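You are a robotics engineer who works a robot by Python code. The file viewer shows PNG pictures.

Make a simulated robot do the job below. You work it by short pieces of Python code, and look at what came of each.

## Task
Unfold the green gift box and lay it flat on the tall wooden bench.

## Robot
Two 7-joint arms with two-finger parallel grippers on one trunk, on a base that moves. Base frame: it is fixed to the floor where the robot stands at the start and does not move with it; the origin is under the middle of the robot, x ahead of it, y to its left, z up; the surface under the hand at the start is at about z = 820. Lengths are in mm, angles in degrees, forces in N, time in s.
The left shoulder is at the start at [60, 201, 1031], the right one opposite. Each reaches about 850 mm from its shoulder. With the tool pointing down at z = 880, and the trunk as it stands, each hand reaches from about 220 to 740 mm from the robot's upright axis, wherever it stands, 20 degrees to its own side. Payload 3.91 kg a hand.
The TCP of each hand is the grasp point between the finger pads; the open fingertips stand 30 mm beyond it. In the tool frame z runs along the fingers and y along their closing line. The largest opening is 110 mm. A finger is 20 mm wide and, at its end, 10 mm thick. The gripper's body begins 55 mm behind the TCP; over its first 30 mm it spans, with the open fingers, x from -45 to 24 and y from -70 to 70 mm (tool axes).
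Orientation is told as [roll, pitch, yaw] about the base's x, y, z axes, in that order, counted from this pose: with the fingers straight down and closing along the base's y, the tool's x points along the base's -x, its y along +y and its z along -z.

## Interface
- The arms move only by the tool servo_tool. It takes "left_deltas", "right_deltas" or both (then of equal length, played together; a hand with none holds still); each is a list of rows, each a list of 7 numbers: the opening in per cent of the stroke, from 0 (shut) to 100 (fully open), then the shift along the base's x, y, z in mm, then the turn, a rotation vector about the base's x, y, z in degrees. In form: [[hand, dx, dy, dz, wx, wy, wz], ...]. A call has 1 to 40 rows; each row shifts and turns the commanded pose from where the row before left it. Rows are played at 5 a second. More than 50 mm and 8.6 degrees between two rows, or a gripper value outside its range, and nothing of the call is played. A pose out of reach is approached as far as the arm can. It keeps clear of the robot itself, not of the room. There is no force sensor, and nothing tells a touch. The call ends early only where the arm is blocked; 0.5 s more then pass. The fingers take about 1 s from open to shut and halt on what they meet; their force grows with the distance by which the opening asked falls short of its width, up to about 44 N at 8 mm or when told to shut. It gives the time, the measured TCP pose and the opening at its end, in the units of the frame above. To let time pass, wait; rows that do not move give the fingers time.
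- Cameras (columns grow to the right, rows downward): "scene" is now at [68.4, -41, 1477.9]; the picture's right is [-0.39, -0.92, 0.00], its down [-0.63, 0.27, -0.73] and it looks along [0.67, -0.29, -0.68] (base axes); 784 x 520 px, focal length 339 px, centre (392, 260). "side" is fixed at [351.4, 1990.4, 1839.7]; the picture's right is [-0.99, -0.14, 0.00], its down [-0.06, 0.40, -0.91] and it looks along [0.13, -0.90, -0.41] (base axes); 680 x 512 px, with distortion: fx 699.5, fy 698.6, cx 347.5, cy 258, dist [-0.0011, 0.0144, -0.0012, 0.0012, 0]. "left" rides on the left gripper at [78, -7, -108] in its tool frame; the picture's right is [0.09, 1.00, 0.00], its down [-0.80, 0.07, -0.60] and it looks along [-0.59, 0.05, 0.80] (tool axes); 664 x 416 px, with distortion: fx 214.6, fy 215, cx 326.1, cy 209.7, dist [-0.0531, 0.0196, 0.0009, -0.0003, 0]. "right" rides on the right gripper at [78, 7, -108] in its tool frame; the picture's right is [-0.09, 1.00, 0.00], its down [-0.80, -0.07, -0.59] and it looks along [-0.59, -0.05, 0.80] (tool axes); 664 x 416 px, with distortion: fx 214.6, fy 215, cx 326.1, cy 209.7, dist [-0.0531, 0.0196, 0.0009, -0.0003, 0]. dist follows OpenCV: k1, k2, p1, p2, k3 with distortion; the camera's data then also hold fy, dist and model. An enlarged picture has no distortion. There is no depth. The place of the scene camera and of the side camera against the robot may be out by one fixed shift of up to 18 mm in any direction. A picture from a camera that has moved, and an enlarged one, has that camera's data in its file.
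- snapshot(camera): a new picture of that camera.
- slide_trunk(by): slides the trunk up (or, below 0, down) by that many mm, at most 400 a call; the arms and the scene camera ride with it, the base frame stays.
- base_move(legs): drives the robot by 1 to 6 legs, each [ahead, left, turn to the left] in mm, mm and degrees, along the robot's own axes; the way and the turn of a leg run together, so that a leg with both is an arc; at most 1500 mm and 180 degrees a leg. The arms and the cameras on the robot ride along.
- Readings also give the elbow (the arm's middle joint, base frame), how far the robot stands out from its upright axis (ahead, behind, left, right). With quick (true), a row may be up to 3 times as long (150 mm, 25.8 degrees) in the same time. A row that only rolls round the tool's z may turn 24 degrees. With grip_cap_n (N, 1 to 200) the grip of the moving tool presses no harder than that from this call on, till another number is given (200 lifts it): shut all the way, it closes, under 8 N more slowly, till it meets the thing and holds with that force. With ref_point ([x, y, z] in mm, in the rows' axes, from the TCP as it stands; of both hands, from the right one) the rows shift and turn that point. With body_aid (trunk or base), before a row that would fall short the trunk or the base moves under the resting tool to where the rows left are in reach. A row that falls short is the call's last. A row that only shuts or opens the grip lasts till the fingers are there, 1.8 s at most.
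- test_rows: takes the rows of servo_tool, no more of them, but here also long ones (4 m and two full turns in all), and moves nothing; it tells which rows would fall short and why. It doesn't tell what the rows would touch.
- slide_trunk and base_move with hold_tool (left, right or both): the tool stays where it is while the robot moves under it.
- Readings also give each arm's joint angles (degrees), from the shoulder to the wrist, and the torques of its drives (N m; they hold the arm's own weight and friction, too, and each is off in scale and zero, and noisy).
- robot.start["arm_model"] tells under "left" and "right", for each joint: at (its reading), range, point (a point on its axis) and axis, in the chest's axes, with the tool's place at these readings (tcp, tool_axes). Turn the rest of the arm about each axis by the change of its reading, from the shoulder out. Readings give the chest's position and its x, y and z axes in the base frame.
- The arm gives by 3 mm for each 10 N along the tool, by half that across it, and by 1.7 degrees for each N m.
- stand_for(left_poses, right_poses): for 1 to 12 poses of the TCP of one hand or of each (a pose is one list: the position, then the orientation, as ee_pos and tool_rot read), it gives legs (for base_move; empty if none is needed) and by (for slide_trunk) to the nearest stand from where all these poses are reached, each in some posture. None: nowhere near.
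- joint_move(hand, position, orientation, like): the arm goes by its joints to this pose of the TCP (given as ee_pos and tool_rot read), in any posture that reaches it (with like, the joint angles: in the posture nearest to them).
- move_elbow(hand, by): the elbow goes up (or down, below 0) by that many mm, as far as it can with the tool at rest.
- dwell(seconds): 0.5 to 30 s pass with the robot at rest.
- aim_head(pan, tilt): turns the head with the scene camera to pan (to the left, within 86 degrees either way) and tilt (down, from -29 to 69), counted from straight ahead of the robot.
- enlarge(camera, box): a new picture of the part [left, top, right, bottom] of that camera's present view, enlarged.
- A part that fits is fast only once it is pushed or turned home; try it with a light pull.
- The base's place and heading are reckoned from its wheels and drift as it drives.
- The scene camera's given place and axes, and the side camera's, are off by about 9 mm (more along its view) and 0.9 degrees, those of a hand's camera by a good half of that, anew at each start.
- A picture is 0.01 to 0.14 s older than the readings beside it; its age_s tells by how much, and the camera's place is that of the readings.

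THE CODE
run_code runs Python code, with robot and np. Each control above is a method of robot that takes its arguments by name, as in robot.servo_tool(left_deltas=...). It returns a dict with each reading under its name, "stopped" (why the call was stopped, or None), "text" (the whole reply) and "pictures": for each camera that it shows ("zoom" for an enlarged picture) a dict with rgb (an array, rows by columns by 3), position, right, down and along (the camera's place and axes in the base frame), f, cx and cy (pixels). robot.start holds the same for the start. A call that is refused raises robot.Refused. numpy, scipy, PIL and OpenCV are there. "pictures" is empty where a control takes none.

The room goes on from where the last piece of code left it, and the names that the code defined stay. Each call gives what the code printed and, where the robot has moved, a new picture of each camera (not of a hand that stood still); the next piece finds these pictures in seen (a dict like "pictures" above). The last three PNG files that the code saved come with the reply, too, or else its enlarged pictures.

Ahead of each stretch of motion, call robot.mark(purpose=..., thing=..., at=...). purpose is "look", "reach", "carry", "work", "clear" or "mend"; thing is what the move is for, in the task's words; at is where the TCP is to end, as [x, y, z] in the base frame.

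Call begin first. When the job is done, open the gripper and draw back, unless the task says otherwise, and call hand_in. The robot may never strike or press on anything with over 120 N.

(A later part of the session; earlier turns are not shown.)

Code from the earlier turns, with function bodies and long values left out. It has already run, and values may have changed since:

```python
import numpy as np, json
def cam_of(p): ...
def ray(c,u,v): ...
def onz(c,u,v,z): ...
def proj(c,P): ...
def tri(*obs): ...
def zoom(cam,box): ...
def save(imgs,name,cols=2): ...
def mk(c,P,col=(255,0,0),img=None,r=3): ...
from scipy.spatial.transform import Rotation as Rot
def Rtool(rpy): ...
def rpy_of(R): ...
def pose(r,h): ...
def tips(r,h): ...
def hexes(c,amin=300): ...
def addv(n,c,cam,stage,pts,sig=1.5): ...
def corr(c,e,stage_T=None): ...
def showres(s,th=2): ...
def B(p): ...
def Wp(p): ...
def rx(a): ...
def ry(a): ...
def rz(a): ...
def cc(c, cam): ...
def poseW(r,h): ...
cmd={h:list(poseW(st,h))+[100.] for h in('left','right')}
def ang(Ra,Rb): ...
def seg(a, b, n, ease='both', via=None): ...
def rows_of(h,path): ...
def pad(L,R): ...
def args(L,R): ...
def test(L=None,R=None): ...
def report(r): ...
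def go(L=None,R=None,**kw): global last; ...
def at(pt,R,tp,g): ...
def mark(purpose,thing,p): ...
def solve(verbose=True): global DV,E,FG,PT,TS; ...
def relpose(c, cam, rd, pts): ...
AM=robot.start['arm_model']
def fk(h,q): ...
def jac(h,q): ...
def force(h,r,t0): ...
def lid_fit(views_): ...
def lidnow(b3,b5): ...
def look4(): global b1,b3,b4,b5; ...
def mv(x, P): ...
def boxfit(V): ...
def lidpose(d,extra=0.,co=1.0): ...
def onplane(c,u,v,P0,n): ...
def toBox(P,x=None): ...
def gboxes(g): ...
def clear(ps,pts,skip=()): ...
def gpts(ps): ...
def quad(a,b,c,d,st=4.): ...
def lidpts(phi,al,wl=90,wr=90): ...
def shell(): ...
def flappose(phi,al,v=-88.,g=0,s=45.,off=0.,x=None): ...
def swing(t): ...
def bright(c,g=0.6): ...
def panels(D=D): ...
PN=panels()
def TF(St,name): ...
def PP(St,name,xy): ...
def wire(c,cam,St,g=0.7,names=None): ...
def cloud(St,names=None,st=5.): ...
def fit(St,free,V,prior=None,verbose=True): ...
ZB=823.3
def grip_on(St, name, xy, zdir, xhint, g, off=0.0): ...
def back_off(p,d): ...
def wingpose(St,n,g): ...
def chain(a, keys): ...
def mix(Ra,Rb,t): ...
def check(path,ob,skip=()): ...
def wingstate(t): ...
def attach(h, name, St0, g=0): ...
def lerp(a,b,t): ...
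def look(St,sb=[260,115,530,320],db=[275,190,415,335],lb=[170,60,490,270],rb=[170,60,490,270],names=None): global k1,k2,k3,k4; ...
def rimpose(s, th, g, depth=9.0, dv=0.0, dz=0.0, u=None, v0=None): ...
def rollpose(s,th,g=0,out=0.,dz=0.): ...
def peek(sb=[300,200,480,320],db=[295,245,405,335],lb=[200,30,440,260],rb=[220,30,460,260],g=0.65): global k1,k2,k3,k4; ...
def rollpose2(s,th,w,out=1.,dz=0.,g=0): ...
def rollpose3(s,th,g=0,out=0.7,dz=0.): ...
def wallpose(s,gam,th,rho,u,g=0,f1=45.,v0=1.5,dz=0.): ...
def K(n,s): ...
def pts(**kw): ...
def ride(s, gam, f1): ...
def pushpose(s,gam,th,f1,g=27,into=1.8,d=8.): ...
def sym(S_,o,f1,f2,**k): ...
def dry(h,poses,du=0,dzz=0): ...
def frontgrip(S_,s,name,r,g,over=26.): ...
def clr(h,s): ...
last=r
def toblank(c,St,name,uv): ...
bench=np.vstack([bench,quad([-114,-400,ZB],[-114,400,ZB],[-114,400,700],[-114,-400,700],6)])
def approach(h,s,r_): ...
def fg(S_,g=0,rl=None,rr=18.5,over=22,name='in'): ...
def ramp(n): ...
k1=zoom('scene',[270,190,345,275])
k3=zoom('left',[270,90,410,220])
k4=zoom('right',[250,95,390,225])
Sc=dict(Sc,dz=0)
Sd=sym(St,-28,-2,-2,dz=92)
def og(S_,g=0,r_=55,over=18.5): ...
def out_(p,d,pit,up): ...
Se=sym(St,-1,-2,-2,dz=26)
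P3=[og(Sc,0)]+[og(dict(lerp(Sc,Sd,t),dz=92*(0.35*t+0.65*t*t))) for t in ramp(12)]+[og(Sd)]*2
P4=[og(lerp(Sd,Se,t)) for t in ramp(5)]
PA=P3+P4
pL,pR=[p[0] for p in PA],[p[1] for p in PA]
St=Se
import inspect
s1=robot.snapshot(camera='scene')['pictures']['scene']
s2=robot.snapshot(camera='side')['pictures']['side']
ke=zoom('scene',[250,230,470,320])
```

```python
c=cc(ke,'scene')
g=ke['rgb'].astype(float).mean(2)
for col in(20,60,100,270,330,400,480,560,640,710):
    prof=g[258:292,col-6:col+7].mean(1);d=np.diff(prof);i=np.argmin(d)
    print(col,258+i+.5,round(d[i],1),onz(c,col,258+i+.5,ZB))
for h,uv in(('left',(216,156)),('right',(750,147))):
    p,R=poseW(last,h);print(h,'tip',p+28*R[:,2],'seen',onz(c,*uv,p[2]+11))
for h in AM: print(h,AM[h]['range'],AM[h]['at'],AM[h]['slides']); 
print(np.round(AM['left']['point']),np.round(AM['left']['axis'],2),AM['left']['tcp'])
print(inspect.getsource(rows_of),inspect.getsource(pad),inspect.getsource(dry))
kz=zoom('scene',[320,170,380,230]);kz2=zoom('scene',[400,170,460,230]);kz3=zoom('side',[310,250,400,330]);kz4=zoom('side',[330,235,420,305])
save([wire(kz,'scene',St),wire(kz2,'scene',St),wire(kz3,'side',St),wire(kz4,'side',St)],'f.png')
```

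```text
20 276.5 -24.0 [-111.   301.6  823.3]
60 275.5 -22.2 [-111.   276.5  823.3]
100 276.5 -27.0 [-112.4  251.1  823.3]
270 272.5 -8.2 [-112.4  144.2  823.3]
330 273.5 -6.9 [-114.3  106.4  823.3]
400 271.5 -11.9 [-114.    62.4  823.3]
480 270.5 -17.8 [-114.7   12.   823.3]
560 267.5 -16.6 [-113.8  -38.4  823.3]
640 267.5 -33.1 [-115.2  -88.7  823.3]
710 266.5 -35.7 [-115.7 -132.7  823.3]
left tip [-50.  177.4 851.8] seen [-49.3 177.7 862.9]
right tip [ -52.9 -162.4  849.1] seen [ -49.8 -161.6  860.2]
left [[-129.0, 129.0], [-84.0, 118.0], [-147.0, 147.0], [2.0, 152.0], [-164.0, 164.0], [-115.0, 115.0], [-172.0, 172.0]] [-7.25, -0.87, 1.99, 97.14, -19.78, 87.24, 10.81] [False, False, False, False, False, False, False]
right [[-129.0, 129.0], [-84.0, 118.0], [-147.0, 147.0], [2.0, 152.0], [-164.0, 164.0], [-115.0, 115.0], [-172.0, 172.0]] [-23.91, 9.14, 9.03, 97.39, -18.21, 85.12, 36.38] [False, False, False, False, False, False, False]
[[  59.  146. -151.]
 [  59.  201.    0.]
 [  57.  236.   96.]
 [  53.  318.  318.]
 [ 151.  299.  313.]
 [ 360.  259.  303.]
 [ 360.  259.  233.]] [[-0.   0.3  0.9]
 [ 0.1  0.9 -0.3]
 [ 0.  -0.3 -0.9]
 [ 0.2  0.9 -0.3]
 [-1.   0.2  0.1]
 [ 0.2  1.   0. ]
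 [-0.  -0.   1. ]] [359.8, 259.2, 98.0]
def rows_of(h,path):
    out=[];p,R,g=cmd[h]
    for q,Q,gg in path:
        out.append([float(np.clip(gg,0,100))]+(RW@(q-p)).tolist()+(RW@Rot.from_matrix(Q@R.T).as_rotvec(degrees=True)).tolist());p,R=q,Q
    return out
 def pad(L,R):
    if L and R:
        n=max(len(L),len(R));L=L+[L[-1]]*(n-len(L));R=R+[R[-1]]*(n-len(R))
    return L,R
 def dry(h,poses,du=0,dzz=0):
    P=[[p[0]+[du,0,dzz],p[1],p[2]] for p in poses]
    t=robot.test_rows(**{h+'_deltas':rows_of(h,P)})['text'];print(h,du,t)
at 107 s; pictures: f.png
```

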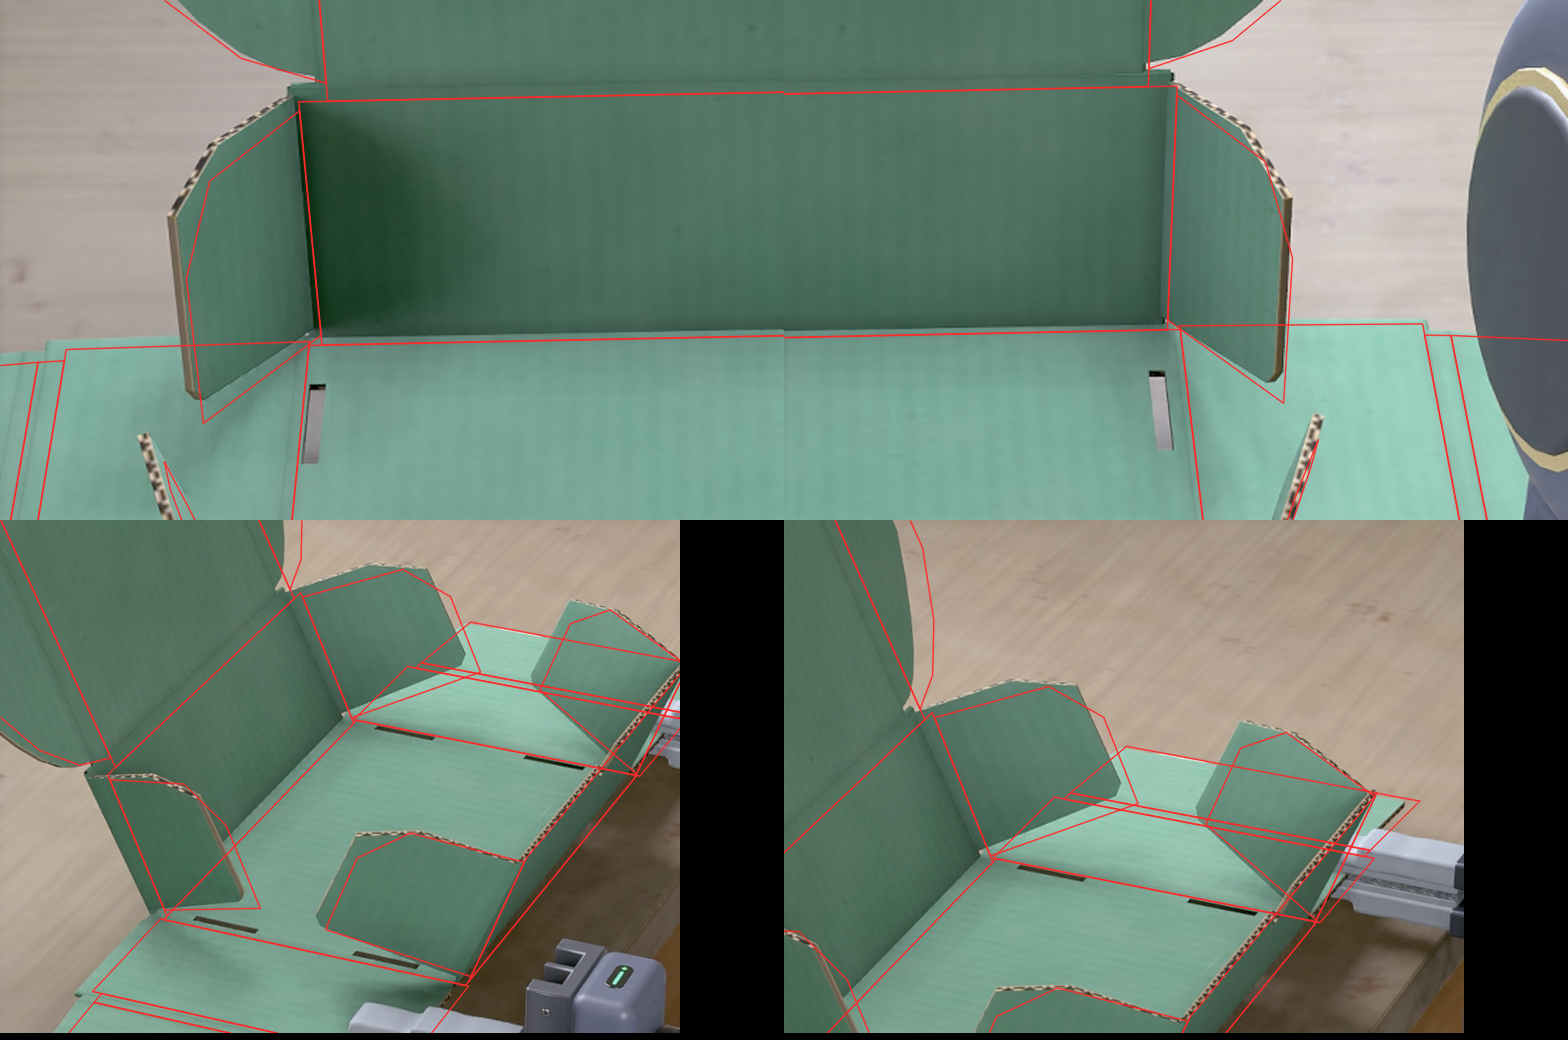

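```python
for s,Ls in((1,'L'),(-1,'R')):
    PN['fear'+Ls]=PN['fear'+Ls][:3]+([(-76.2,s*109.),(-142.2,s*109.),(-142.2,s*148.),(-128.,s*177.),(-80.,s*177.),(-76.2,s*172.)],)
    PN['bear'+Ls]=PN['bear'+Ls][:3]+([(76.2,s*109.),(142.2,s*109.),(142.2,s*148.),(128.,s*177.),(80.,s*177.),(76.2,s*172.)],)
def bear(S_,s,g,be=35.,xy=(132,166)):
    return grip_on(S_,'bear'+('L' if s>0 else 'R'),(xy[0],s*xy[1]),(-np.cos(np.radians(be)),-s*np.sin(np.radians(be))),(0,s),g)
def fear(S_,s,g,y=140.,x=-143.):
    return grip_on(S_,'fear'+('L' if s>0 else 'R'),(x,s*y),(1,0),(0,s),g)
S0=dict(St,u=-74,dz=0)
HS={'left':1,'right':-1}
def plan(h):
    s=HS[h];p,R,g=cmd[h]
    d=np.array([-74-St['u'],0,-25.])
    P={}
    P['down']=[p+d,R,0]
    tip=P['down'][0]+28*R[:,2]
    P['out']=at(tip+[-30,0,12],ry(25)@R,(0,0,28),40)
    e0=bear(S0,s,25)
    P['mid']=at([-150,s*190,930],mix(P['out'][1],e0[1],.5),(0,0,28),35)
    P['pre']=back_off(e0,45);P['e0']=e0
    P['e1']=bear(dict(S0,back=78,bearL=20,bearR=20),s,0)
    P['e2']=bear(dict(S0,back=87,bearL=-28,bearR=-28),s,0)
    P['e3']=bear(dict(S0,back=70,bearL=-3,bearR=-3),s,0)
    P['e4']=back_off(P['e3'],40)
    S1=dict(S0,bearL=0,bearR=0)
    P['fpre']=back_off(fear(S1,s,25),45);P['f0']=fear(S1,s,25)
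    P['f1']=fear(dict(S1,front=80,fearL=-28,fearR=-28),s,0)
    P['f2']=fear(dict(S1,front=72,fearL=-3,fearR=-3),s,0)
    return P
for h in HS:
    P=plan(h)
    for k,p in P.items(): print(h,k,p[0],'z',np.round(p[1][:,2],2),'cam',np.round(p[1][:,0],2))
    dry(h,list(P.values()))
for be in(25,30,35):
  print(be,[clear(bear(dict(S0,bearL=e),1,25,be),cloud(dict(S0,bearL=e),['wingL','lid','back','outL','inL','fearL'])) for e in(69,45,20,0,-15,-28)])
```

```text
left down [-153.2  175.9  825. ] z [ 1. -0.  0.] cam [-0. -1.  0.]
left out [-180.6  175.9  848.9] z [ 0.9 -0.  -0.4] cam [ 0. -1.  0.]
left mid [-167.1  199.7  950. ] z [ 0.6 -0.3 -0.7] cam [-0.7 -0.6 -0.3]
left pre [-32.1 146.5 943.8] z [ 0.2 -0.2 -1. ] cam [-0.9  0.3 -0.2]
left e0 [-25.1 137.2 900.4] z [ 0.2 -0.2 -1. ] cam [-0.9  0.3 -0.2]
left e1 [ -7.1 170.3 886.6] z [ 0.  -0.5 -0.8] cam [-0.4  0.8 -0.5]
left e2 [ 29.5 166.9 882.3] z [-0.3 -0.5 -0.8] cam [ 0.4  0.7 -0.6]
left e3 [ 22.6 173.6 879.2] z [-0.3 -0.6 -0.8] cam [-0.1  0.8 -0.6]
left e4 [ 35.  196.4 909.6] z [-0.3 -0.6 -0.8] cam [-0.1  0.8 -0.6]
left fpre [-159.9  128.3  942.7] z [ 0.3 -0.  -0.9] cam [0.9 0.4 0.3]
left f0 [-144.2  128.3  900.5] z [ 0.3 -0.  -0.9] cam [0.9 0.4 0.3]
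left f1 [-173.2  144.6  891.2] z [ 0.2 -0.  -1. ] cam [-0.5  0.9 -0.1]
left f2 [-169.9  148.2  890.9] z [ 0.3 -0.  -0.9] cam [-0.1  1.  -0. ]
left 0 left hand would fall short: row 2, 3 (row 2: the arm would meet the robot's body; short by 35.0 mm and 25.0 degrees; another posture of the arm reaches the last pose; with body_aid the robot looks for a place from which the rows are in reach)
right down [-154.2 -159.5  825. ] z [ 1. -0.  0.] cam [0. 1. 0.]
right out [-181.6 -159.5  848.9] z [ 0.9 -0.  -0.4] cam [0. 1. 0.]
right mid [-167.1 -199.6  950. ] z [ 0.6  0.3 -0.7] cam [-0.7  0.6 -0.3]
right pre [ -32.9 -130.9  943.8] z [ 0.2  0.2 -1. ] cam [-0.9 -0.3 -0.2]
right e0 [ -25.9 -121.6  900.4] z [ 0.2  0.2 -1. ] cam [-0.9 -0.3 -0.2]
right e1 [  -8.1 -154.8  886.6] z [ 0.   0.5 -0.8] cam [-0.4 -0.8 -0.5]
right e2 [  28.5 -151.7  882.3] z [-0.3  0.5 -0.8] cam [ 0.3 -0.7 -0.6]
right e3 [  21.6 -158.3  879.2] z [-0.3  0.6 -0.8] cam [-0.2 -0.8 -0.6]
right e4 [  33.9 -181.2  909.6] z [-0.3  0.6 -0.8] cam [-0.2 -0.8 -0.6]
right fpre [-160.7 -111.9  942.7] z [ 0.3 -0.  -0.9] cam [ 0.9 -0.4  0.3]
right f0 [-144.9 -112.   900.5] z [ 0.3 -0.  -0.9] cam [ 0.9 -0.4  0.3]
right f1 [-174.1 -128.1  891.2] z [ 0.2 -0.  -1. ] cam [-0.5 -0.9 -0.1]
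right f2 [-170.7 -131.7  890.9] z [ 0.3 -0.  -0.9] cam [-0.1 -1.  -0. ]
right 0 right hand would fall short: row 2, 3 (row 2: the arm would meet the robot's body; short by 34.0 mm and 24.0 degrees; another posture of the arm reaches the last pose; with body_aid the robot looks for a place from which the rows are in reach)
25 [(34.9, 'sidebox'), (16.2, 'sidebox'), (-3.4, 'sidebox'), (-9.4, 'sidebox'), (-9.2, 'sidebox'), (-6.2, 'sidebox')]
30 [(36.5, 'tip+'), (20.9, 'sidebox'), (0.7, 'sidebox'), (-3.3, 'sidebox'), (-3.1, 'sidebox'), (-0.3, 'sidebox')]
35 [(35.0, 'tip-'), (26.0, 'sidebox'), (6.3, 'sidebox'), (1.7, 'sidebox'), (1.8, 'sidebox'), (4.6, 'sidebox')]
at 107 s; pictures: scene, side
```

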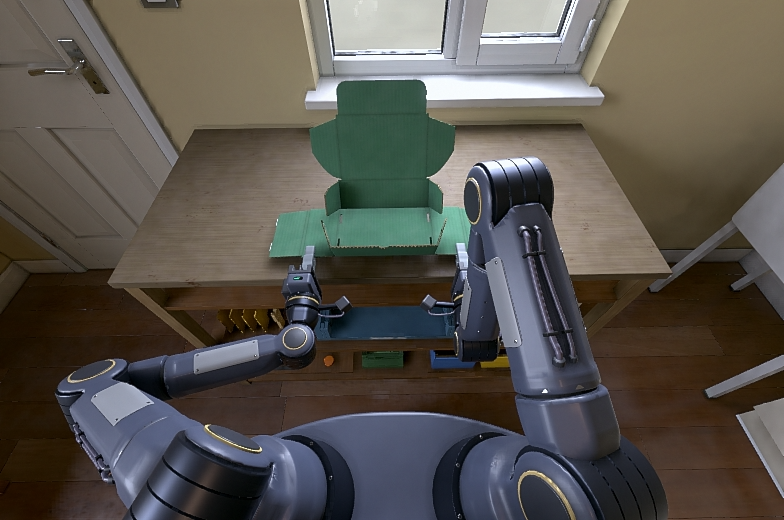

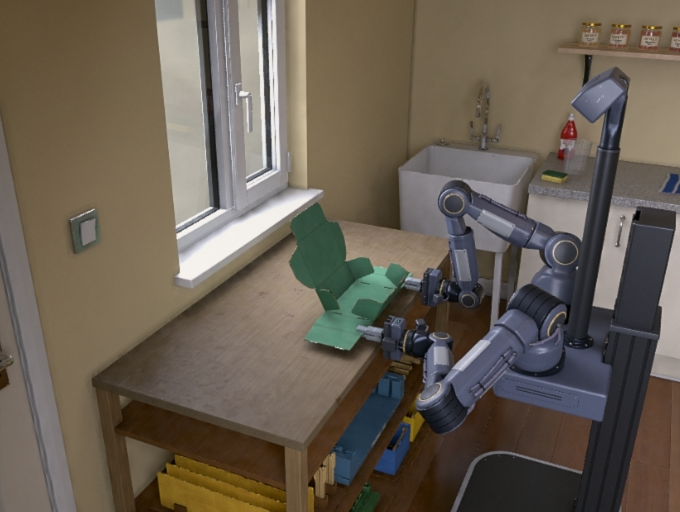

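```python
def tq(h,poses):
    t=robot.test_rows(**{h+'_deltas':rows_of(h,poses)})['text'];return t[:150]
for h in HS:
    s=HS[h]
    for uc in(-70,-74):
        p,R,g=cmd[h];dn=[p+[uc,0,-25.],R,0];tip=dn[0]+28*R[:,2]
        for dv in(0,40,80,120):
            for pit in(0,15):
                o=at(tip+[-28,s*dv,0],ry(pit)@R,(0,0,28),40)
                print(h,uc,dv,pit,tq(h,[dn,o]))
```

```text
left -70 0 0 left hand would fall short: row 2 (row 2: the arm would meet the robot's body; short by 27.0 mm and 0.0 degrees; the last pose is in reach with the tr
left -70 0 15 left hand would fall short: row 2 (row 2: the arm would meet the robot's body; short by 26.0 mm and 14.0 degrees; the last pose is in reach with the t
left -70 40 0 left hand would fall short: row 2 (row 2: the arm would meet the robot's body; short by 47.0 mm and 0.0 degrees; the last pose is in reach with the tr
left -70 40 15 left hand would fall short: row 2 (row 2: the arm would meet the robot's body; short by 47.0 mm and 14.0 degrees; the last pose is in reach with the t
left -70 80 0 left hand would fall short: row 2 (row 2: the arm would meet the robot's body; short by 81.0 mm and 0.0 degrees; the last pose is in reach with the tr
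left -70 80 15 left hand would fall short: row 2 (row 2: the arm would meet the robot's body; short by 81.0 mm and 14.0 degrees; another posture of the arm reaches t
left -70 120 0 left hand would fall short: row 2 (row 2: the arm would meet the robot's body; short by 113.0 mm and 0.0 degrees; another posture of the arm reaches t
left -70 120 15 left hand would fall short: row 2 (row 2: the arm would meet the robot's body; short by 112.0 mm and 14.0 degrees; another posture of the arm reaches 
left -74 0 0 left hand would fall short: row 2 (row 2: the arm would meet the robot's body; short by 28.0 mm and 0.0 degrees; the last pose is in reach with the tr
left -74 0 15 left hand would fall short: row 2 (row 2: the arm would meet the robot's body; short by 27.0 mm and 14.0 degrees; the last pose is in reach with the t
left -74 40 0 left hand would fall short: row 2 (row 2: the arm would meet the robot's body; short by 47.0 mm and 0.0 degrees; the last pose is in reach with the tr
left -74 40 15 left hand would fall short: row 2 (row 2: the arm would meet the robot's body; short by 47.0 mm and 14.0 degrees; the last pose is in reach with the t
left -74 80 0 left hand would fall short: row 2 (row 2: the arm would meet the robot's body; short by 82.0 mm and 0.0 degrees; the last pose is in reach with the tr
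left -74 80 15 left hand would fall short: row 2 (row 2: the arm would meet the robot's body; short by 82.0 mm and 14.0 degrees; the last pose is in reach with the t
left -74 120 0 left hand would fall short: row 2 (row 2: the arm would meet the robot's body; short by 120.0 mm and 0.0 degrees; another posture of the arm reaches t
left -74 120 15 left hand would fall short: row 2 (row 2: the arm would meet the robot's body; short by 120.0 mm and 15.0 degrees; another posture of the arm reaches 
right -70 0 0 right hand would fall short: row 2 (row 2: the arm would meet the robot's body; short by 22.0 mm and 0.0 degrees; the last pose is in reach with the t
right -70 0 15 right hand would fall short: row 2 (row 2: the arm would meet the robot's body; short by 21.0 mm and 11.0 degrees; the last pose is in reach with the 
right -70 40 0 right hand would fall short: row 2 (row 2: the arm would meet the robot's body; short by 38.0 mm and 0.0 degrees; the last pose is in reach with the t
right -70 40 15 right hand would fall short: row 2 (row 2: the arm would meet the robot's body; short by 37.0 mm and 11.0 degrees; the last pose is in reach with the 
right -70 80 0 right hand would fall short: row 2 (row 2: the arm would meet the robot's body; short by 65.0 mm and 0.0 degrees; the last pose is in reach with the t
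right -70 80 15 right hand would fall short: row 2 (row 2: the arm would meet the robot's body; short by 62.0 mm and 11.0 degrees; the last pose is in reach with the 
right -70 120 0 right hand would fall short: row 2 (row 2: the arm would meet the robot's body; short by 94.0 mm and 0.0 degrees; another posture of the arm reaches t
right -70 120 15 right hand would fall short: row 2 (row 2: the arm would meet the robot's body; short by 91.0 mm and 11.0 degrees; another posture of the arm reaches 
right -74 0 0 right hand would fall short: row 2 (row 2: the arm would meet the robot's body; short by 26.0 mm and 0.0 degrees; the last pose is in reach with the t
right -74 0 15 right hand would fall short: row 2 (row 2: the arm would meet the robot's body; short by 25.0 mm and 13.0 degrees; the last pose is in reach with the 
right -74 40 0 right hand would fall short: row 2 (row 2: the arm would meet the robot's body; short by 44.0 mm and 0.0 degrees; the last pose is in reach with the t
right -74 40 15 right hand would fall short: row 2 (row 2: the arm would meet the robot's body; short by 44.0 mm and 13.0 degrees; the last pose is in reach with the 
right -74 80 0 right hand would fall short: row 2 (row 2: the arm would meet the robot's body; short by 77.0 mm and 0.0 degrees; the last pose is in reach with the t
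right -74 80 15 right hand would fall short: row 2 (row 2: the arm would meet the robot's body; short by 77.0 mm and 13.0 degrees; the last pose is in reach with the 
right -74 120 0 right hand would fall short: row 2 (row 2: the arm would meet the robot's body; short by 112.0 mm and 0.0 degrees; another posture of the arm reaches 
right -74 120 15 right hand would fall short: row 2 (row 2: the arm would meet the robot's body; short by 112.0 mm and 14.0 degrees; another posture of the arm reaches
at 107 s; pictures: scene, side
```

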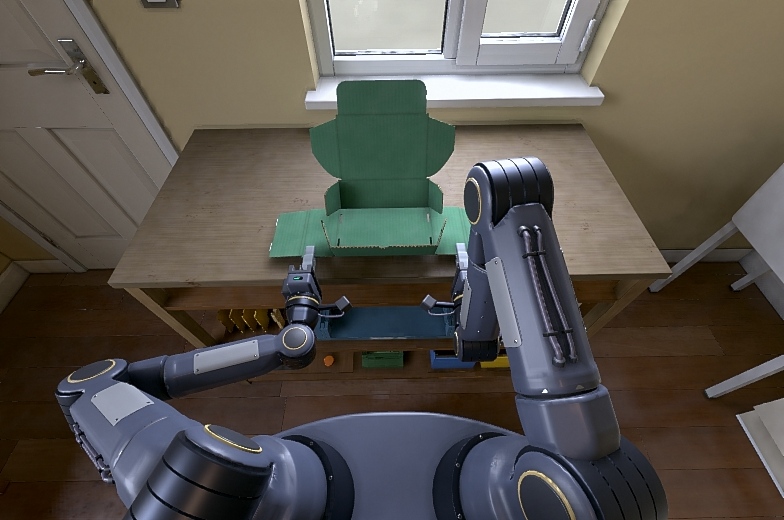

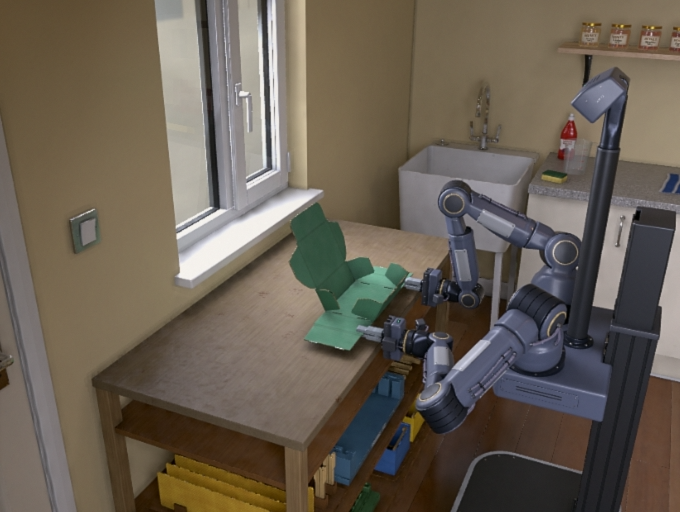

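```python
def tq(h,poses,du=0):
    P=[[p[0]+[du,0,0],p[1],p[2]] for p in poses]
    return robot.test_rows(**{h+'_deltas':rows_of(h,P)})['text'][:260]
def bear(S_,s,g,be=40.,xy=(131,169)):
    return grip_on(S_,'bear'+('L' if s>0 else 'R'),(xy[0],s*xy[1]),(-np.cos(np.radians(be)),-s*np.sin(np.radians(be))),(0,s),g)
for be,xy in((35,(128,171)),(38,(130,170)),(40,(131,169)),(42,(131,169))):
  print(be,[clear(bear(dict(S0,bearL=e),1,25,be,xy),cloud(dict(S0,bearL=e),['wingL','lid','back','outL','inL','fearL'])) for e in(69,45,20,0,-15,-28)])
def plan(h,sl=-36):
    s=HS[h];p,R,g=cmd[h]
    P={}
    P['down']=[p+[-74-St['u'],0,-25.],R,0]
    tip=P['down'][0]+28*R[:,2]
    P['out']=at(tip+[-30,0,5],ry(15)@R,(0,0,28),40)
    e0=bear(S0,s,25)
    P['mid']=at([-150,s*185,900],mix(P['out'][1],e0[1],.5),(0,0,28),35)
    P['pre']=back_off(e0,45);P['e0']=e0
    P['e1']=bear(dict(S0,u=-74+sl/2,back=78,bearL=20,bearR=20),s,0)
    P['e2']=bear(dict(S0,u=-74+sl,back=87,bearL=-28,bearR=-28),s,0)
    P['e3']=bear(dict(S0,u=-74+sl,back=70,bearL=-3,bearR=-3),s,0)
    P['e4']=back_off(P['e3'],40)
    S1=dict(S0,u=-74+sl,bearL=0,bearR=0)
    P['fpre']=back_off(fear(S1,s,25),45);P['f0']=fear(S1,s,25)
    P['f1']=fear(dict(S1,front=80,fearL=-28,fearR=-28),s,0)
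    P['f2']=fear(dict(S1,front=72,fearL=-3,fearR=-3),s,0)
    return P
for h in HS:
    P=plan(h)
    for du in(40,50,60): print(h,du,tq(h,list(P.values()),du))
```

```text
35 [(39.7, 'tip+'), (30.1, 'sidebox'), (11.3, 'sidebox'), (6.2, 'sidebox'), (6.5, 'sidebox'), (9.7, 'sidebox')]
38 [(37.9, 'tip+'), (32.8, 'sidebox'), (14.2, 'sidebox'), (8.8, 'sidebox'), (9.1, 'sidebox'), (12.4, 'sidebox')]
40 [(36.4, 'tip+'), (34.3, 'sidebox'), (15.8, 'sidebox'), (10.5, 'sidebox'), (10.8, 'sidebox'), (14.1, 'sidebox')]
42 [(35.9, 'tip+'), (34.8, 'tip+'), (18.5, 'sidebox'), (13.1, 'sidebox'), (13.4, 'sidebox'), (16.7, 'sidebox')]
left 40 every row is in reach
left 50 every row is in reach
left 60 left hand would fall short: row 9 (row 9: joint 6 at its end (1 is at the shoulder); short by 5.0 mm and 0.0 degrees; another posture of the arm reaches the last pose; with body_aid the robot looks for a place from which the rows are in reach)
right 40 every row is in reach
right 50 every row is in reach
right 60 every row is in reach
at 107 s; pictures: scene, side
```

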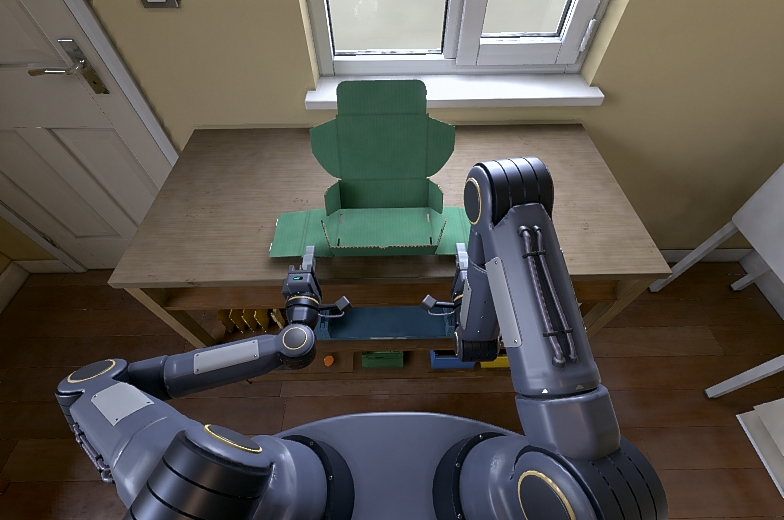

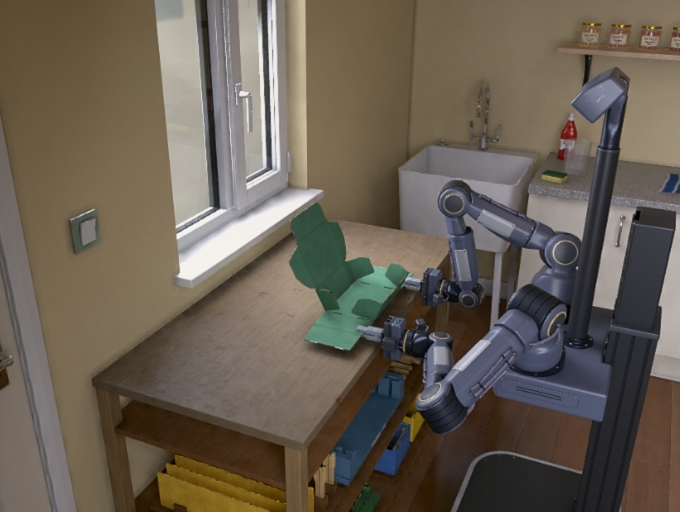

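```python
mark('carry','green gift box',cmd['left'][0]+[-74,0,-25])
pre=dict(last)
r=robot.base_move(legs=[[-45,0,0]])
dd=[]
for h in HS:
    p0,Ra=poseW(pre,h);p1,Rb=poseW(r,h)
    cmd[h]=[cmd[h][0]+p1-p0,Rb@Ra.T@cmd[h][1],cmd[h][2]];dd.append(p1-p0);print(h,p1-p0,Rot.from_matrix(Rb@Ra.T).as_rotvec(degrees=True))
last=r;report(r);print(r['robot x, y, heading'])
St['u']+=np.mean(dd,0)[0];St['v']+=np.mean(dd,0)[1]
ke=zoom('scene',[250,200,500,300]);c=cc(ke,'scene')
save([wire(ke,'scene',St),bright(ke,.6)],'f.png',1)
```

```text
left [-45.1   0.2  -3.2] [0.2 0.  0. ]
right [-42.3   0.6   0. ] [ 0.2 -0.   0.2]
t 107.8 stopped None
left W [-123.1  177.5  848.7] meas-cmd [1.  1.4 1.9] rot [-0.2  0.3  0.6] grip 2.0 
   q [64.5, 96.5, 51.4, 126.0, -38.7, -73.8, 7.9] tau [-5.65, -9.33, 4.79, 6.46, -1.51, 0.99, -0.02] elbow [-420.6  473.2  889.5]
right W [-123.2 -161.5  849.2] meas-cmd [-0.9 -2.6 -0.8] rot [ 0.4  0.3 -0.4] grip 1.8 
   q [-16.4, 72.4, -20.1, 125.3, 9.7, -102.9, 93.1] tau [-7.51, -12.96, 1.88, 0.89, -1.19, -1.51, 0.06] elbow [-262.2 -152.9 1150.2]
[-56.9, 302.1, -16.5]
at 108 s; pictures: scene, right, left, side, f.png
```

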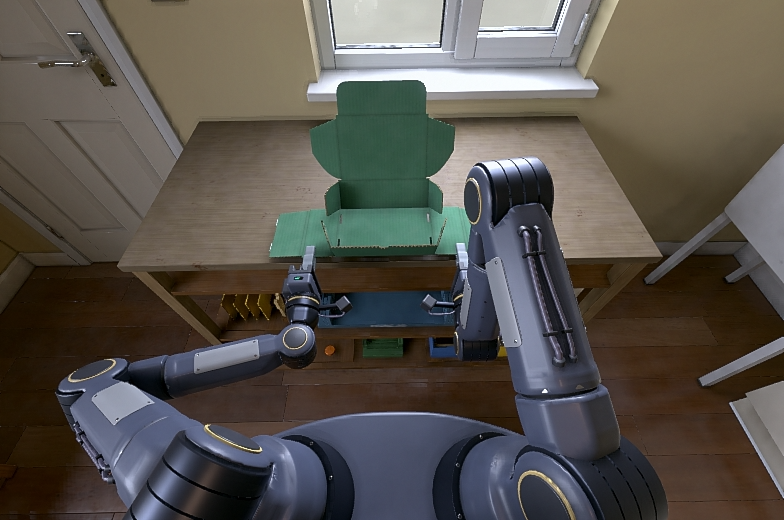

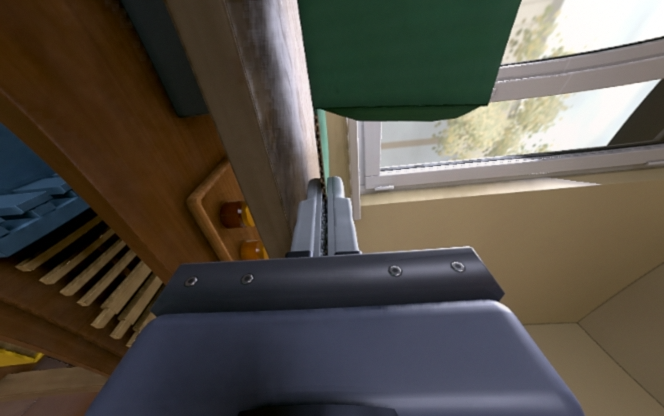

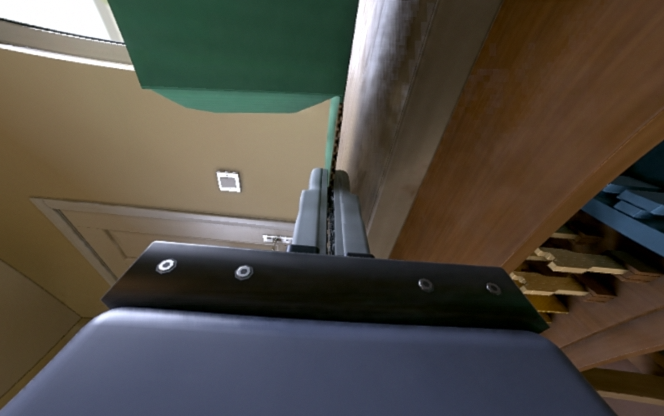

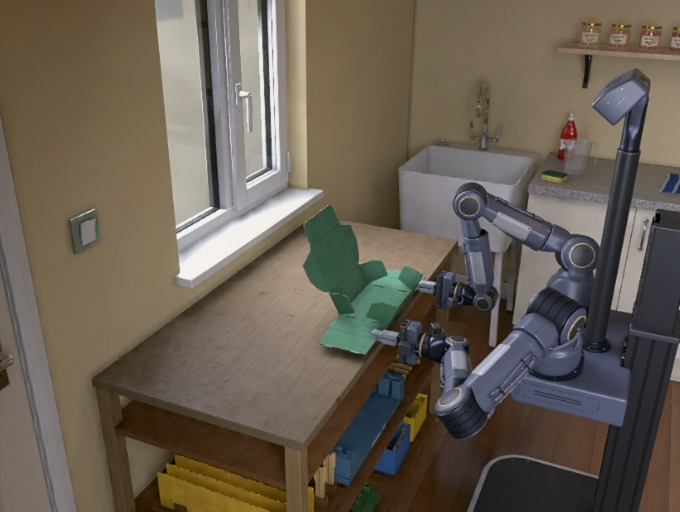

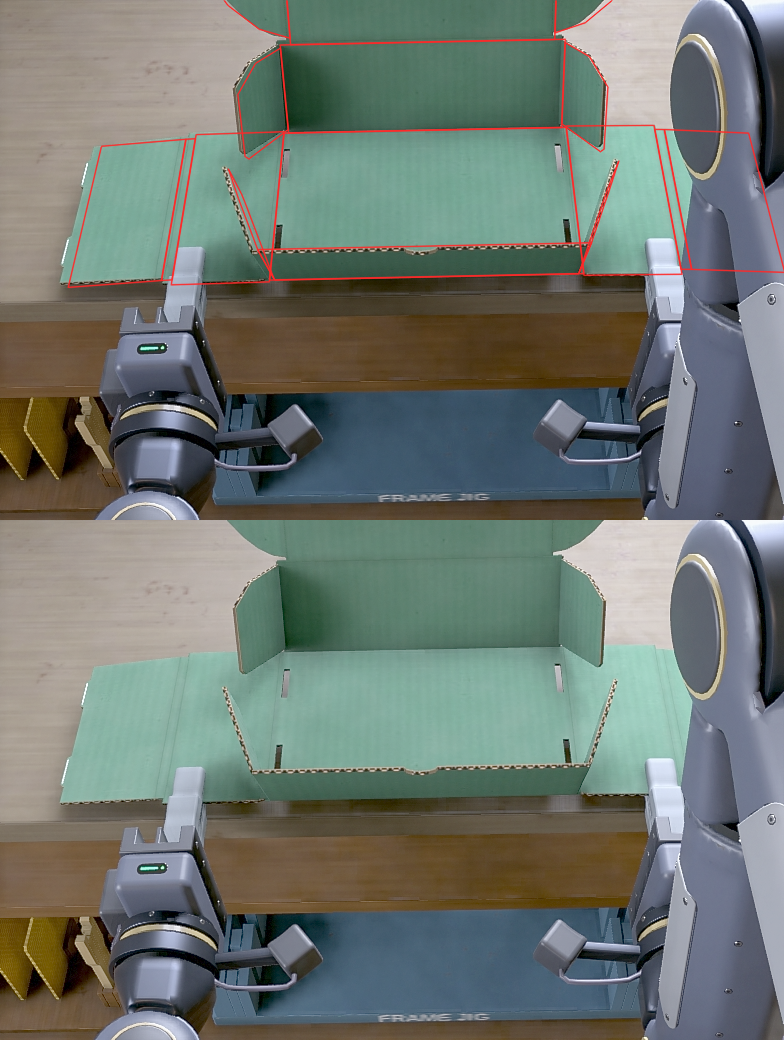

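```python
Rl=Rot.from_rotvec([-.2,0,0],degrees=True).as_matrix();Rr=Rot.from_rotvec([-.2,0,-.2],degrees=True).as_matrix()
cmd['left']=[np.array([-123.8,176.3,850.]),Rl@cmd['left'][1],0];cmd['right']=[np.array([-124.5,-159.3,850.]),Rr@cmd['right'][1],0]
St['u']=-43.0;St['v']=9.5
g=ke['rgb'].astype(float).mean(2)
for col in(15,50,90,130,230,280,330,400,480,560,610):
    prof=g[286:312,col-6:col+7].mean(1);d=np.diff(prof);i=np.argmin(d)
    print(col,286+i+.5,round(d[i],1),onz(c,col,286+i+.5,ZB))
for h,uv in(('left',(191,247)),('right',(660,238))):
    p,R=poseW(last,h);print(h,'tip',p+28*R[:,2],'seen',onz(c,*uv,861))
S0=dict(St,u=-74,dz=0)
ob=np.vstack([cloud(S0),bench])
PA={}
for h in HS:
    s=HS[h];p,R,g=cmd[h]
    dn=[p+[-31,0,-24.5],R,0]
    p1=seg(cmd[h],dn,5,via=[p+[-31,0,0],p+[-31,0,-8]])
    tip=dn[0]+28*R[:,2]
    op=[dn[0],R,22]
    o1=at(tip+[-30,0,3],ry(10)@R,(0,0,28),34)
    e0=bear(S0,s,30);pre_=back_off(e0,48)
    o2=at([-165,s*176+8,862],mix(o1[1],e0[1],.3),(0,0,28),30)
    o3=at([-125,s*165+8,915],mix(o1[1],e0[1],.68),(0,0,28),30)
    p2=chain(op,[(o1,3),(o2,5),(o3,6),(pre_,6)])
    PA[h]=(p1,[op],p2)
    check(p2,ob)
    print(pre_[0],p1[-1][0]+28*R[:,2])
test(*[sum(PA[h],[]) for h in HS])
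```

```text
15 302.5 -22.7 [-111.2  313.4  823.3]
50 300.5 -23.7 [-110.1  287.8  823.3]
90 303.5 -8.3 [-113.7  257.6  823.3]
130 302.5 -7.2 [-113.6  228.1  823.3]
230 297.5 -11.1 [-111.2  154.5  823.3]
280 296.5 -15.2 [-111.3  117.5  823.3]
330 295.5 -8.5 [-111.5   80.5  823.3]
400 294.5 -15.3 [-112.1   28.7  823.3]
480 292.5 -12.3 [-112.   -30.6  823.3]
560 291.5 -31.0 [-112.8  -89.9  823.3]
610 290.5 -16.7 [-112.9 -126.9  823.3]
left tip [-95.1 177.7 848.6] seen [-92.7 177.9 861. ]
right tip [ -95.2 -161.7  849.1] seen [ -94.5 -160.8  861. ]
[(12.6, 'tip+'), (14.5, 'tip+'), (17.9, 'tip+'), (15.3, 'tip+'), (14.1, 'tip+'), (16.6, 'tip+'), (21.3, 'tip+'), (26.9, 'tip+'), (33.0, 'tip+'), (31.2, 'tip-'), (27.2, 'tip-'), (24.8, 'tip-'), (24.7, 'tip-'), (24.5, 'tip-'), (23.1, 'tip-'), (21.7, 'tip-'), (22.8, 'tip-'), (31.9, 'tip-'), (28.1, 'tip+'), (23.1, 'tip+')] zmin 760
[-39.4 151.  945.9] [-126.8  176.2  825.5]
[(12.5, 'tip-'), (14.4, 'tip-'), (17.6, 'tip-'), (15.0, 'tip-'), (13.2, 'tip-'), (16.4, 'tip-'), (21.3, 'tip-'), (26.7, 'tip-'), (32.6, 'tip-'), (34.1, 'tip+'), (29.8, 'tip+'), (27.0, 'tip+'), (26.9, 'tip+'), (26.1, 'tip+'), (24.5, 'tip+'), (22.8, 'tip+'), (23.5, 'tip+'), (32.2, 'tip+'), (28.3, 'tip+'), (23.1, 'tip+')] zmin 760
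[ -40.3 -132.2  945.9] [-127.5 -159.4  825.5]
left_deltas 26 max step 21.9 7.2
right_deltas 26 max step 22.0 7.2
every row is in reach
at 108 s; pictures: scene, side
```

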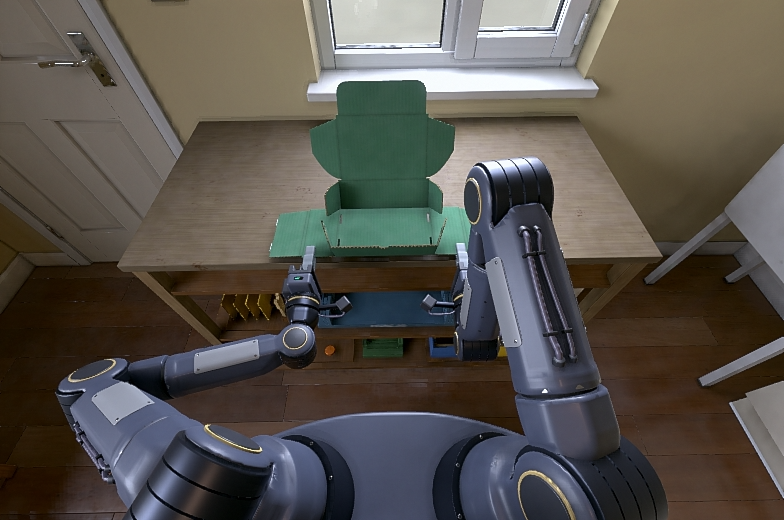

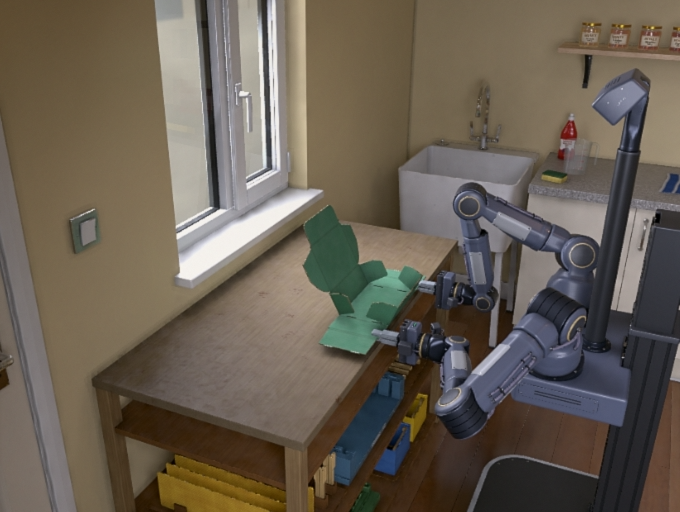

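```python
mark('carry','green gift box',PA['left'][0][-1][0])
r=go(PA['left'][0]+PA['left'][1],PA['right'][0]+PA['right'][1])
if not r['stopped']:
    St=dict(S0,outL=0,outR=0)
    mark('reach','rear ears of the green gift box',PA['left'][2][-1][0])
    r=go(PA['left'][2],PA['right'][2])
look(St,sb=[290,150,480,280],db=[300,230,440,345],lb=[200,100,460,330],rb=[200,100,460,330])
```

```text
t 110.1 stopped None
left W [-157.1  175.8  826.2] meas-cmd [-2.3 -0.5  0.7] rot [ 0.3 -0.1  0.5] grip 24.0 
   q [67.9, 99.0, 44.3, 127.6, -46.8, -76.3, 9.3] tau [-3.02, -10.37, 4.49, 4.99, -1.06, -0.13, -0.08] elbow [-440.7  472.6  875.1]
right W [-158.2 -160.5  825.8] meas-cmd [-2.7 -1.2  0.3] rot [ 0.2  0.1 -0.4] grip 23.9 
   q [-14.2, 79.2, -18.3, 127.0, 10.9, -112.0, 93.6] tau [-4.67, -12.76, -0.36, 1.75, 0.07, -1.17, 0.01] elbow [-247.  -145.8 1114.2]
["left joints allow a turn about the tool's z of: [320.0, -70.0]", "right joints allow a turn about the tool's z of: [170.0, -320.0]"]
t 114.7 stopped None
left W [-40.5 152.4 946.8] meas-cmd [-1.1  1.5  0.9] rot [-0.4 -0.  -0. ] grip 33.3 
   q [-0.4, 38.2, 6.3, 82.6, -15.2, 46.8, -6.0] tau [-4.83, -15.02, 2.98, -5.14, 0.14, -0.44, -0.01] elbow [-356.2  292.6 1279.7]
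right W [ -43.7 -131.7  946.9] meas-cmd [-3.4  0.5  1. ] rot [ 0.1 -0.  -0.2] grip 32.9 
   q [-44.4, 59.3, -68.7, 82.6, -123.0, -60.8, 131.0] tau [-4.99, -13.17, -3.67, -4.94, 0.45, 0.2, 0.01] elbow [-361.1  -71.8 1262.3]
["left joints allow a turn about the tool's z of: [190.0, -220.0]", "right joints allow a turn about the tool's z of: [40.0, -320.0]"]
at 115 s; pictures: scene, right, left, side, f.png
```

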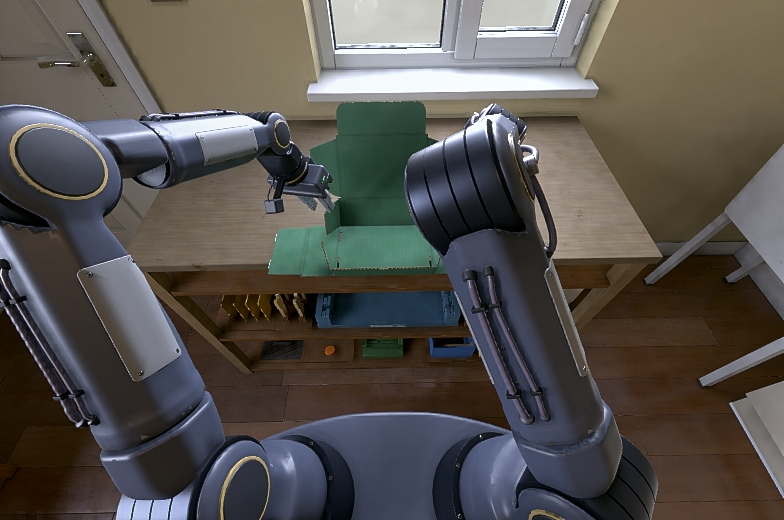

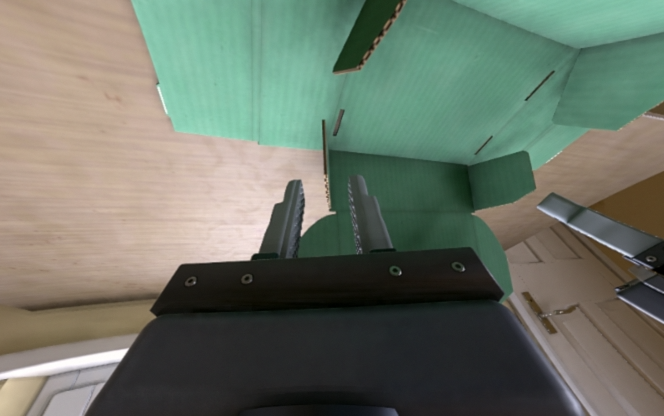

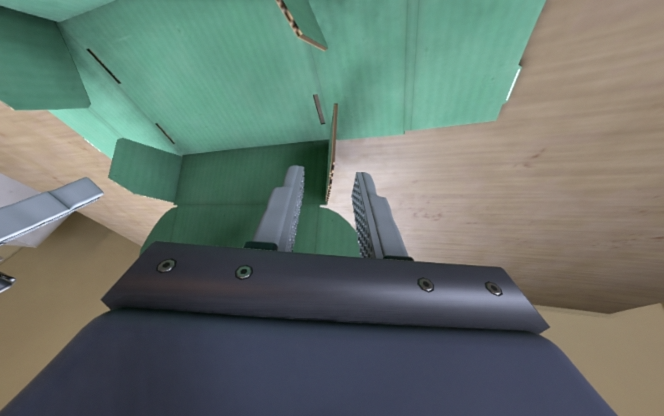

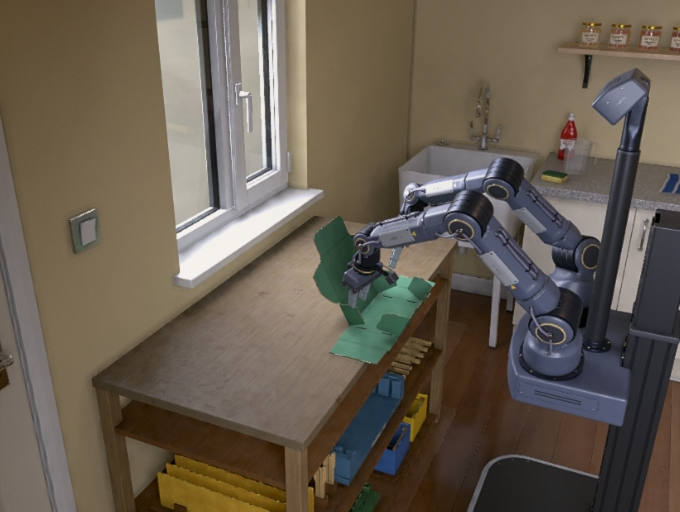

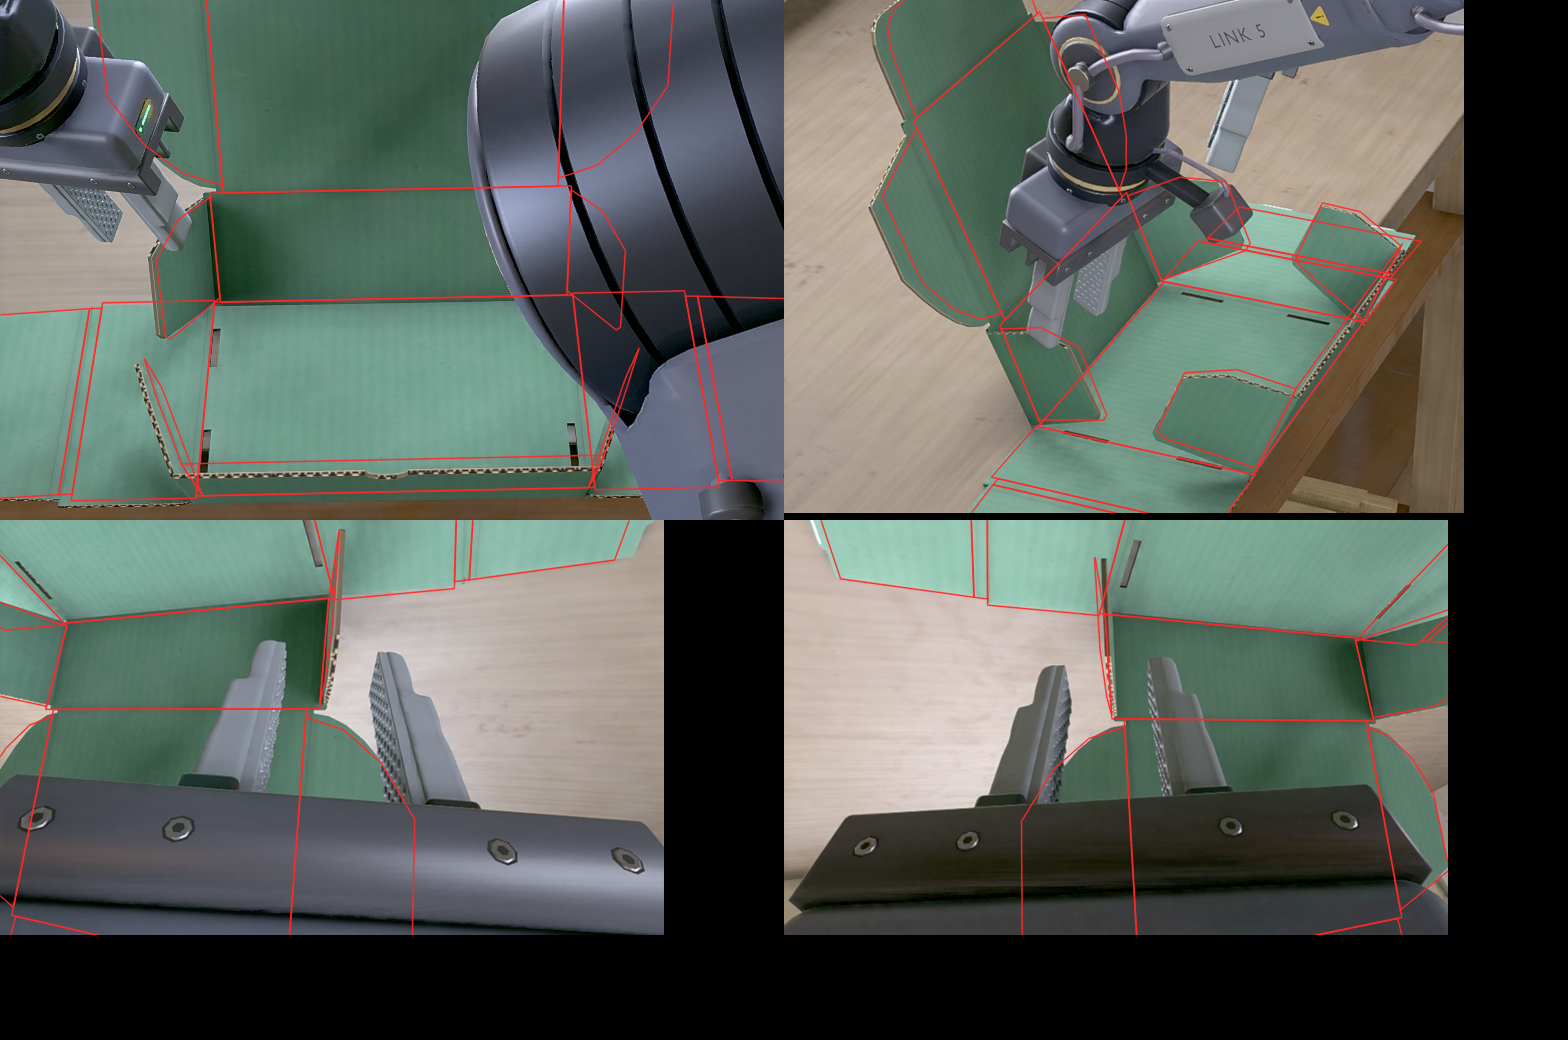

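```python
cL=cc(k3,'left');cR=cc(k4,'right');cS=cc(k1,'scene')
VL=[('bearL',(80,177),(341,10)),('bearL',(128,177),(339,116)),('bearL',(142.2,110),(327,187)),('base',(73.2,-110),(65,103)),('back',(144.7,-109),(50,187))]
VR=[('bearR',(80,-177),(320,39)),('bearR',(128,-177),(323,136)),('bearR',(142.2,-110),(331,198)),('base',(73.2,110),(577,119)),('back',(144.7,109),(588,200))]
VS=[('bearL',(80,177),(161,337)),('bearL',(128,177),(151,258)),('bearL',(142.2,110),(207,197)),('front',(-144.2,109),(173,477)),('front',(-144.2,-109),(598,468)),('fearL',(-128,177),(137,365)),('base',(73.2,109),(216,298))]
S2=fit(St,['u','v','yaw','back','front','bearL','bearR','fearL'],[(cL,VL),(cR,VR),(cS,VS)])
S3=fit(St,['u','v','yaw','back','bearL','bearR'],[(cL,VL),(cR,VR)])
for h in HS:
    p,R=poseW(last,h);n='bear'+h[0].upper()
    for S_ in(St,S2,S3): print(h,[np.round((PP(S_,n,(x,HS[h]*y))-p)@R,1) for x,y in((131,169),(110,151),(110,109))])
```

```text
{'u': (-74.7, 0.9), 'v': (12.6, 0.5), 'yaw': (-0.3, 0.2), 'back': (64.1, 0.7), 'front': (64.3, 0.9), 'bearL': (69.8, 0.7), 'bearR': (69.9, 0.7), 'fearL': (69.7, 1.0)} rms 1.7
{'u': (-75.5, 1.1), 'v': (12.9, 1.0), 'yaw': (-0.3, 0.3), 'back': (63.3, 0.8), 'bearL': (70.0, 1.1), 'bearR': (69.6, 1.1)} rms 1.8
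left [array([-1. , -0.5, 49.5]), array([-1.2, -0.3, 77.1]), array([-33.3,  -0.2, 104.2])]
left [array([-2.4,  2. , 48.4]), array([-1.7,  2.2, 76. ]), array([-32.9,   2.9, 104.2])]
left [array([-2.7,  2.2, 48.1]), array([-1.7,  2.3, 75.8]), array([-32.6,   3. , 104.2])]
right [array([-2.6, -1.8, 49.7]), array([-2.9, -1.8, 77.3]), array([-35. ,  -1.7, 104.4])]
right [array([-5.2,  1.7, 49.9]), array([-4.6,  1.6, 77.5]), array([-35.8,   0.9, 105.6])]
right [array([-5.5,  1.6, 49.7]), array([-4.6,  1.7, 77.3]), array([-35.5,   1.3, 105.8])]
at 115 s; pictures: none, as the robot has not moved
```

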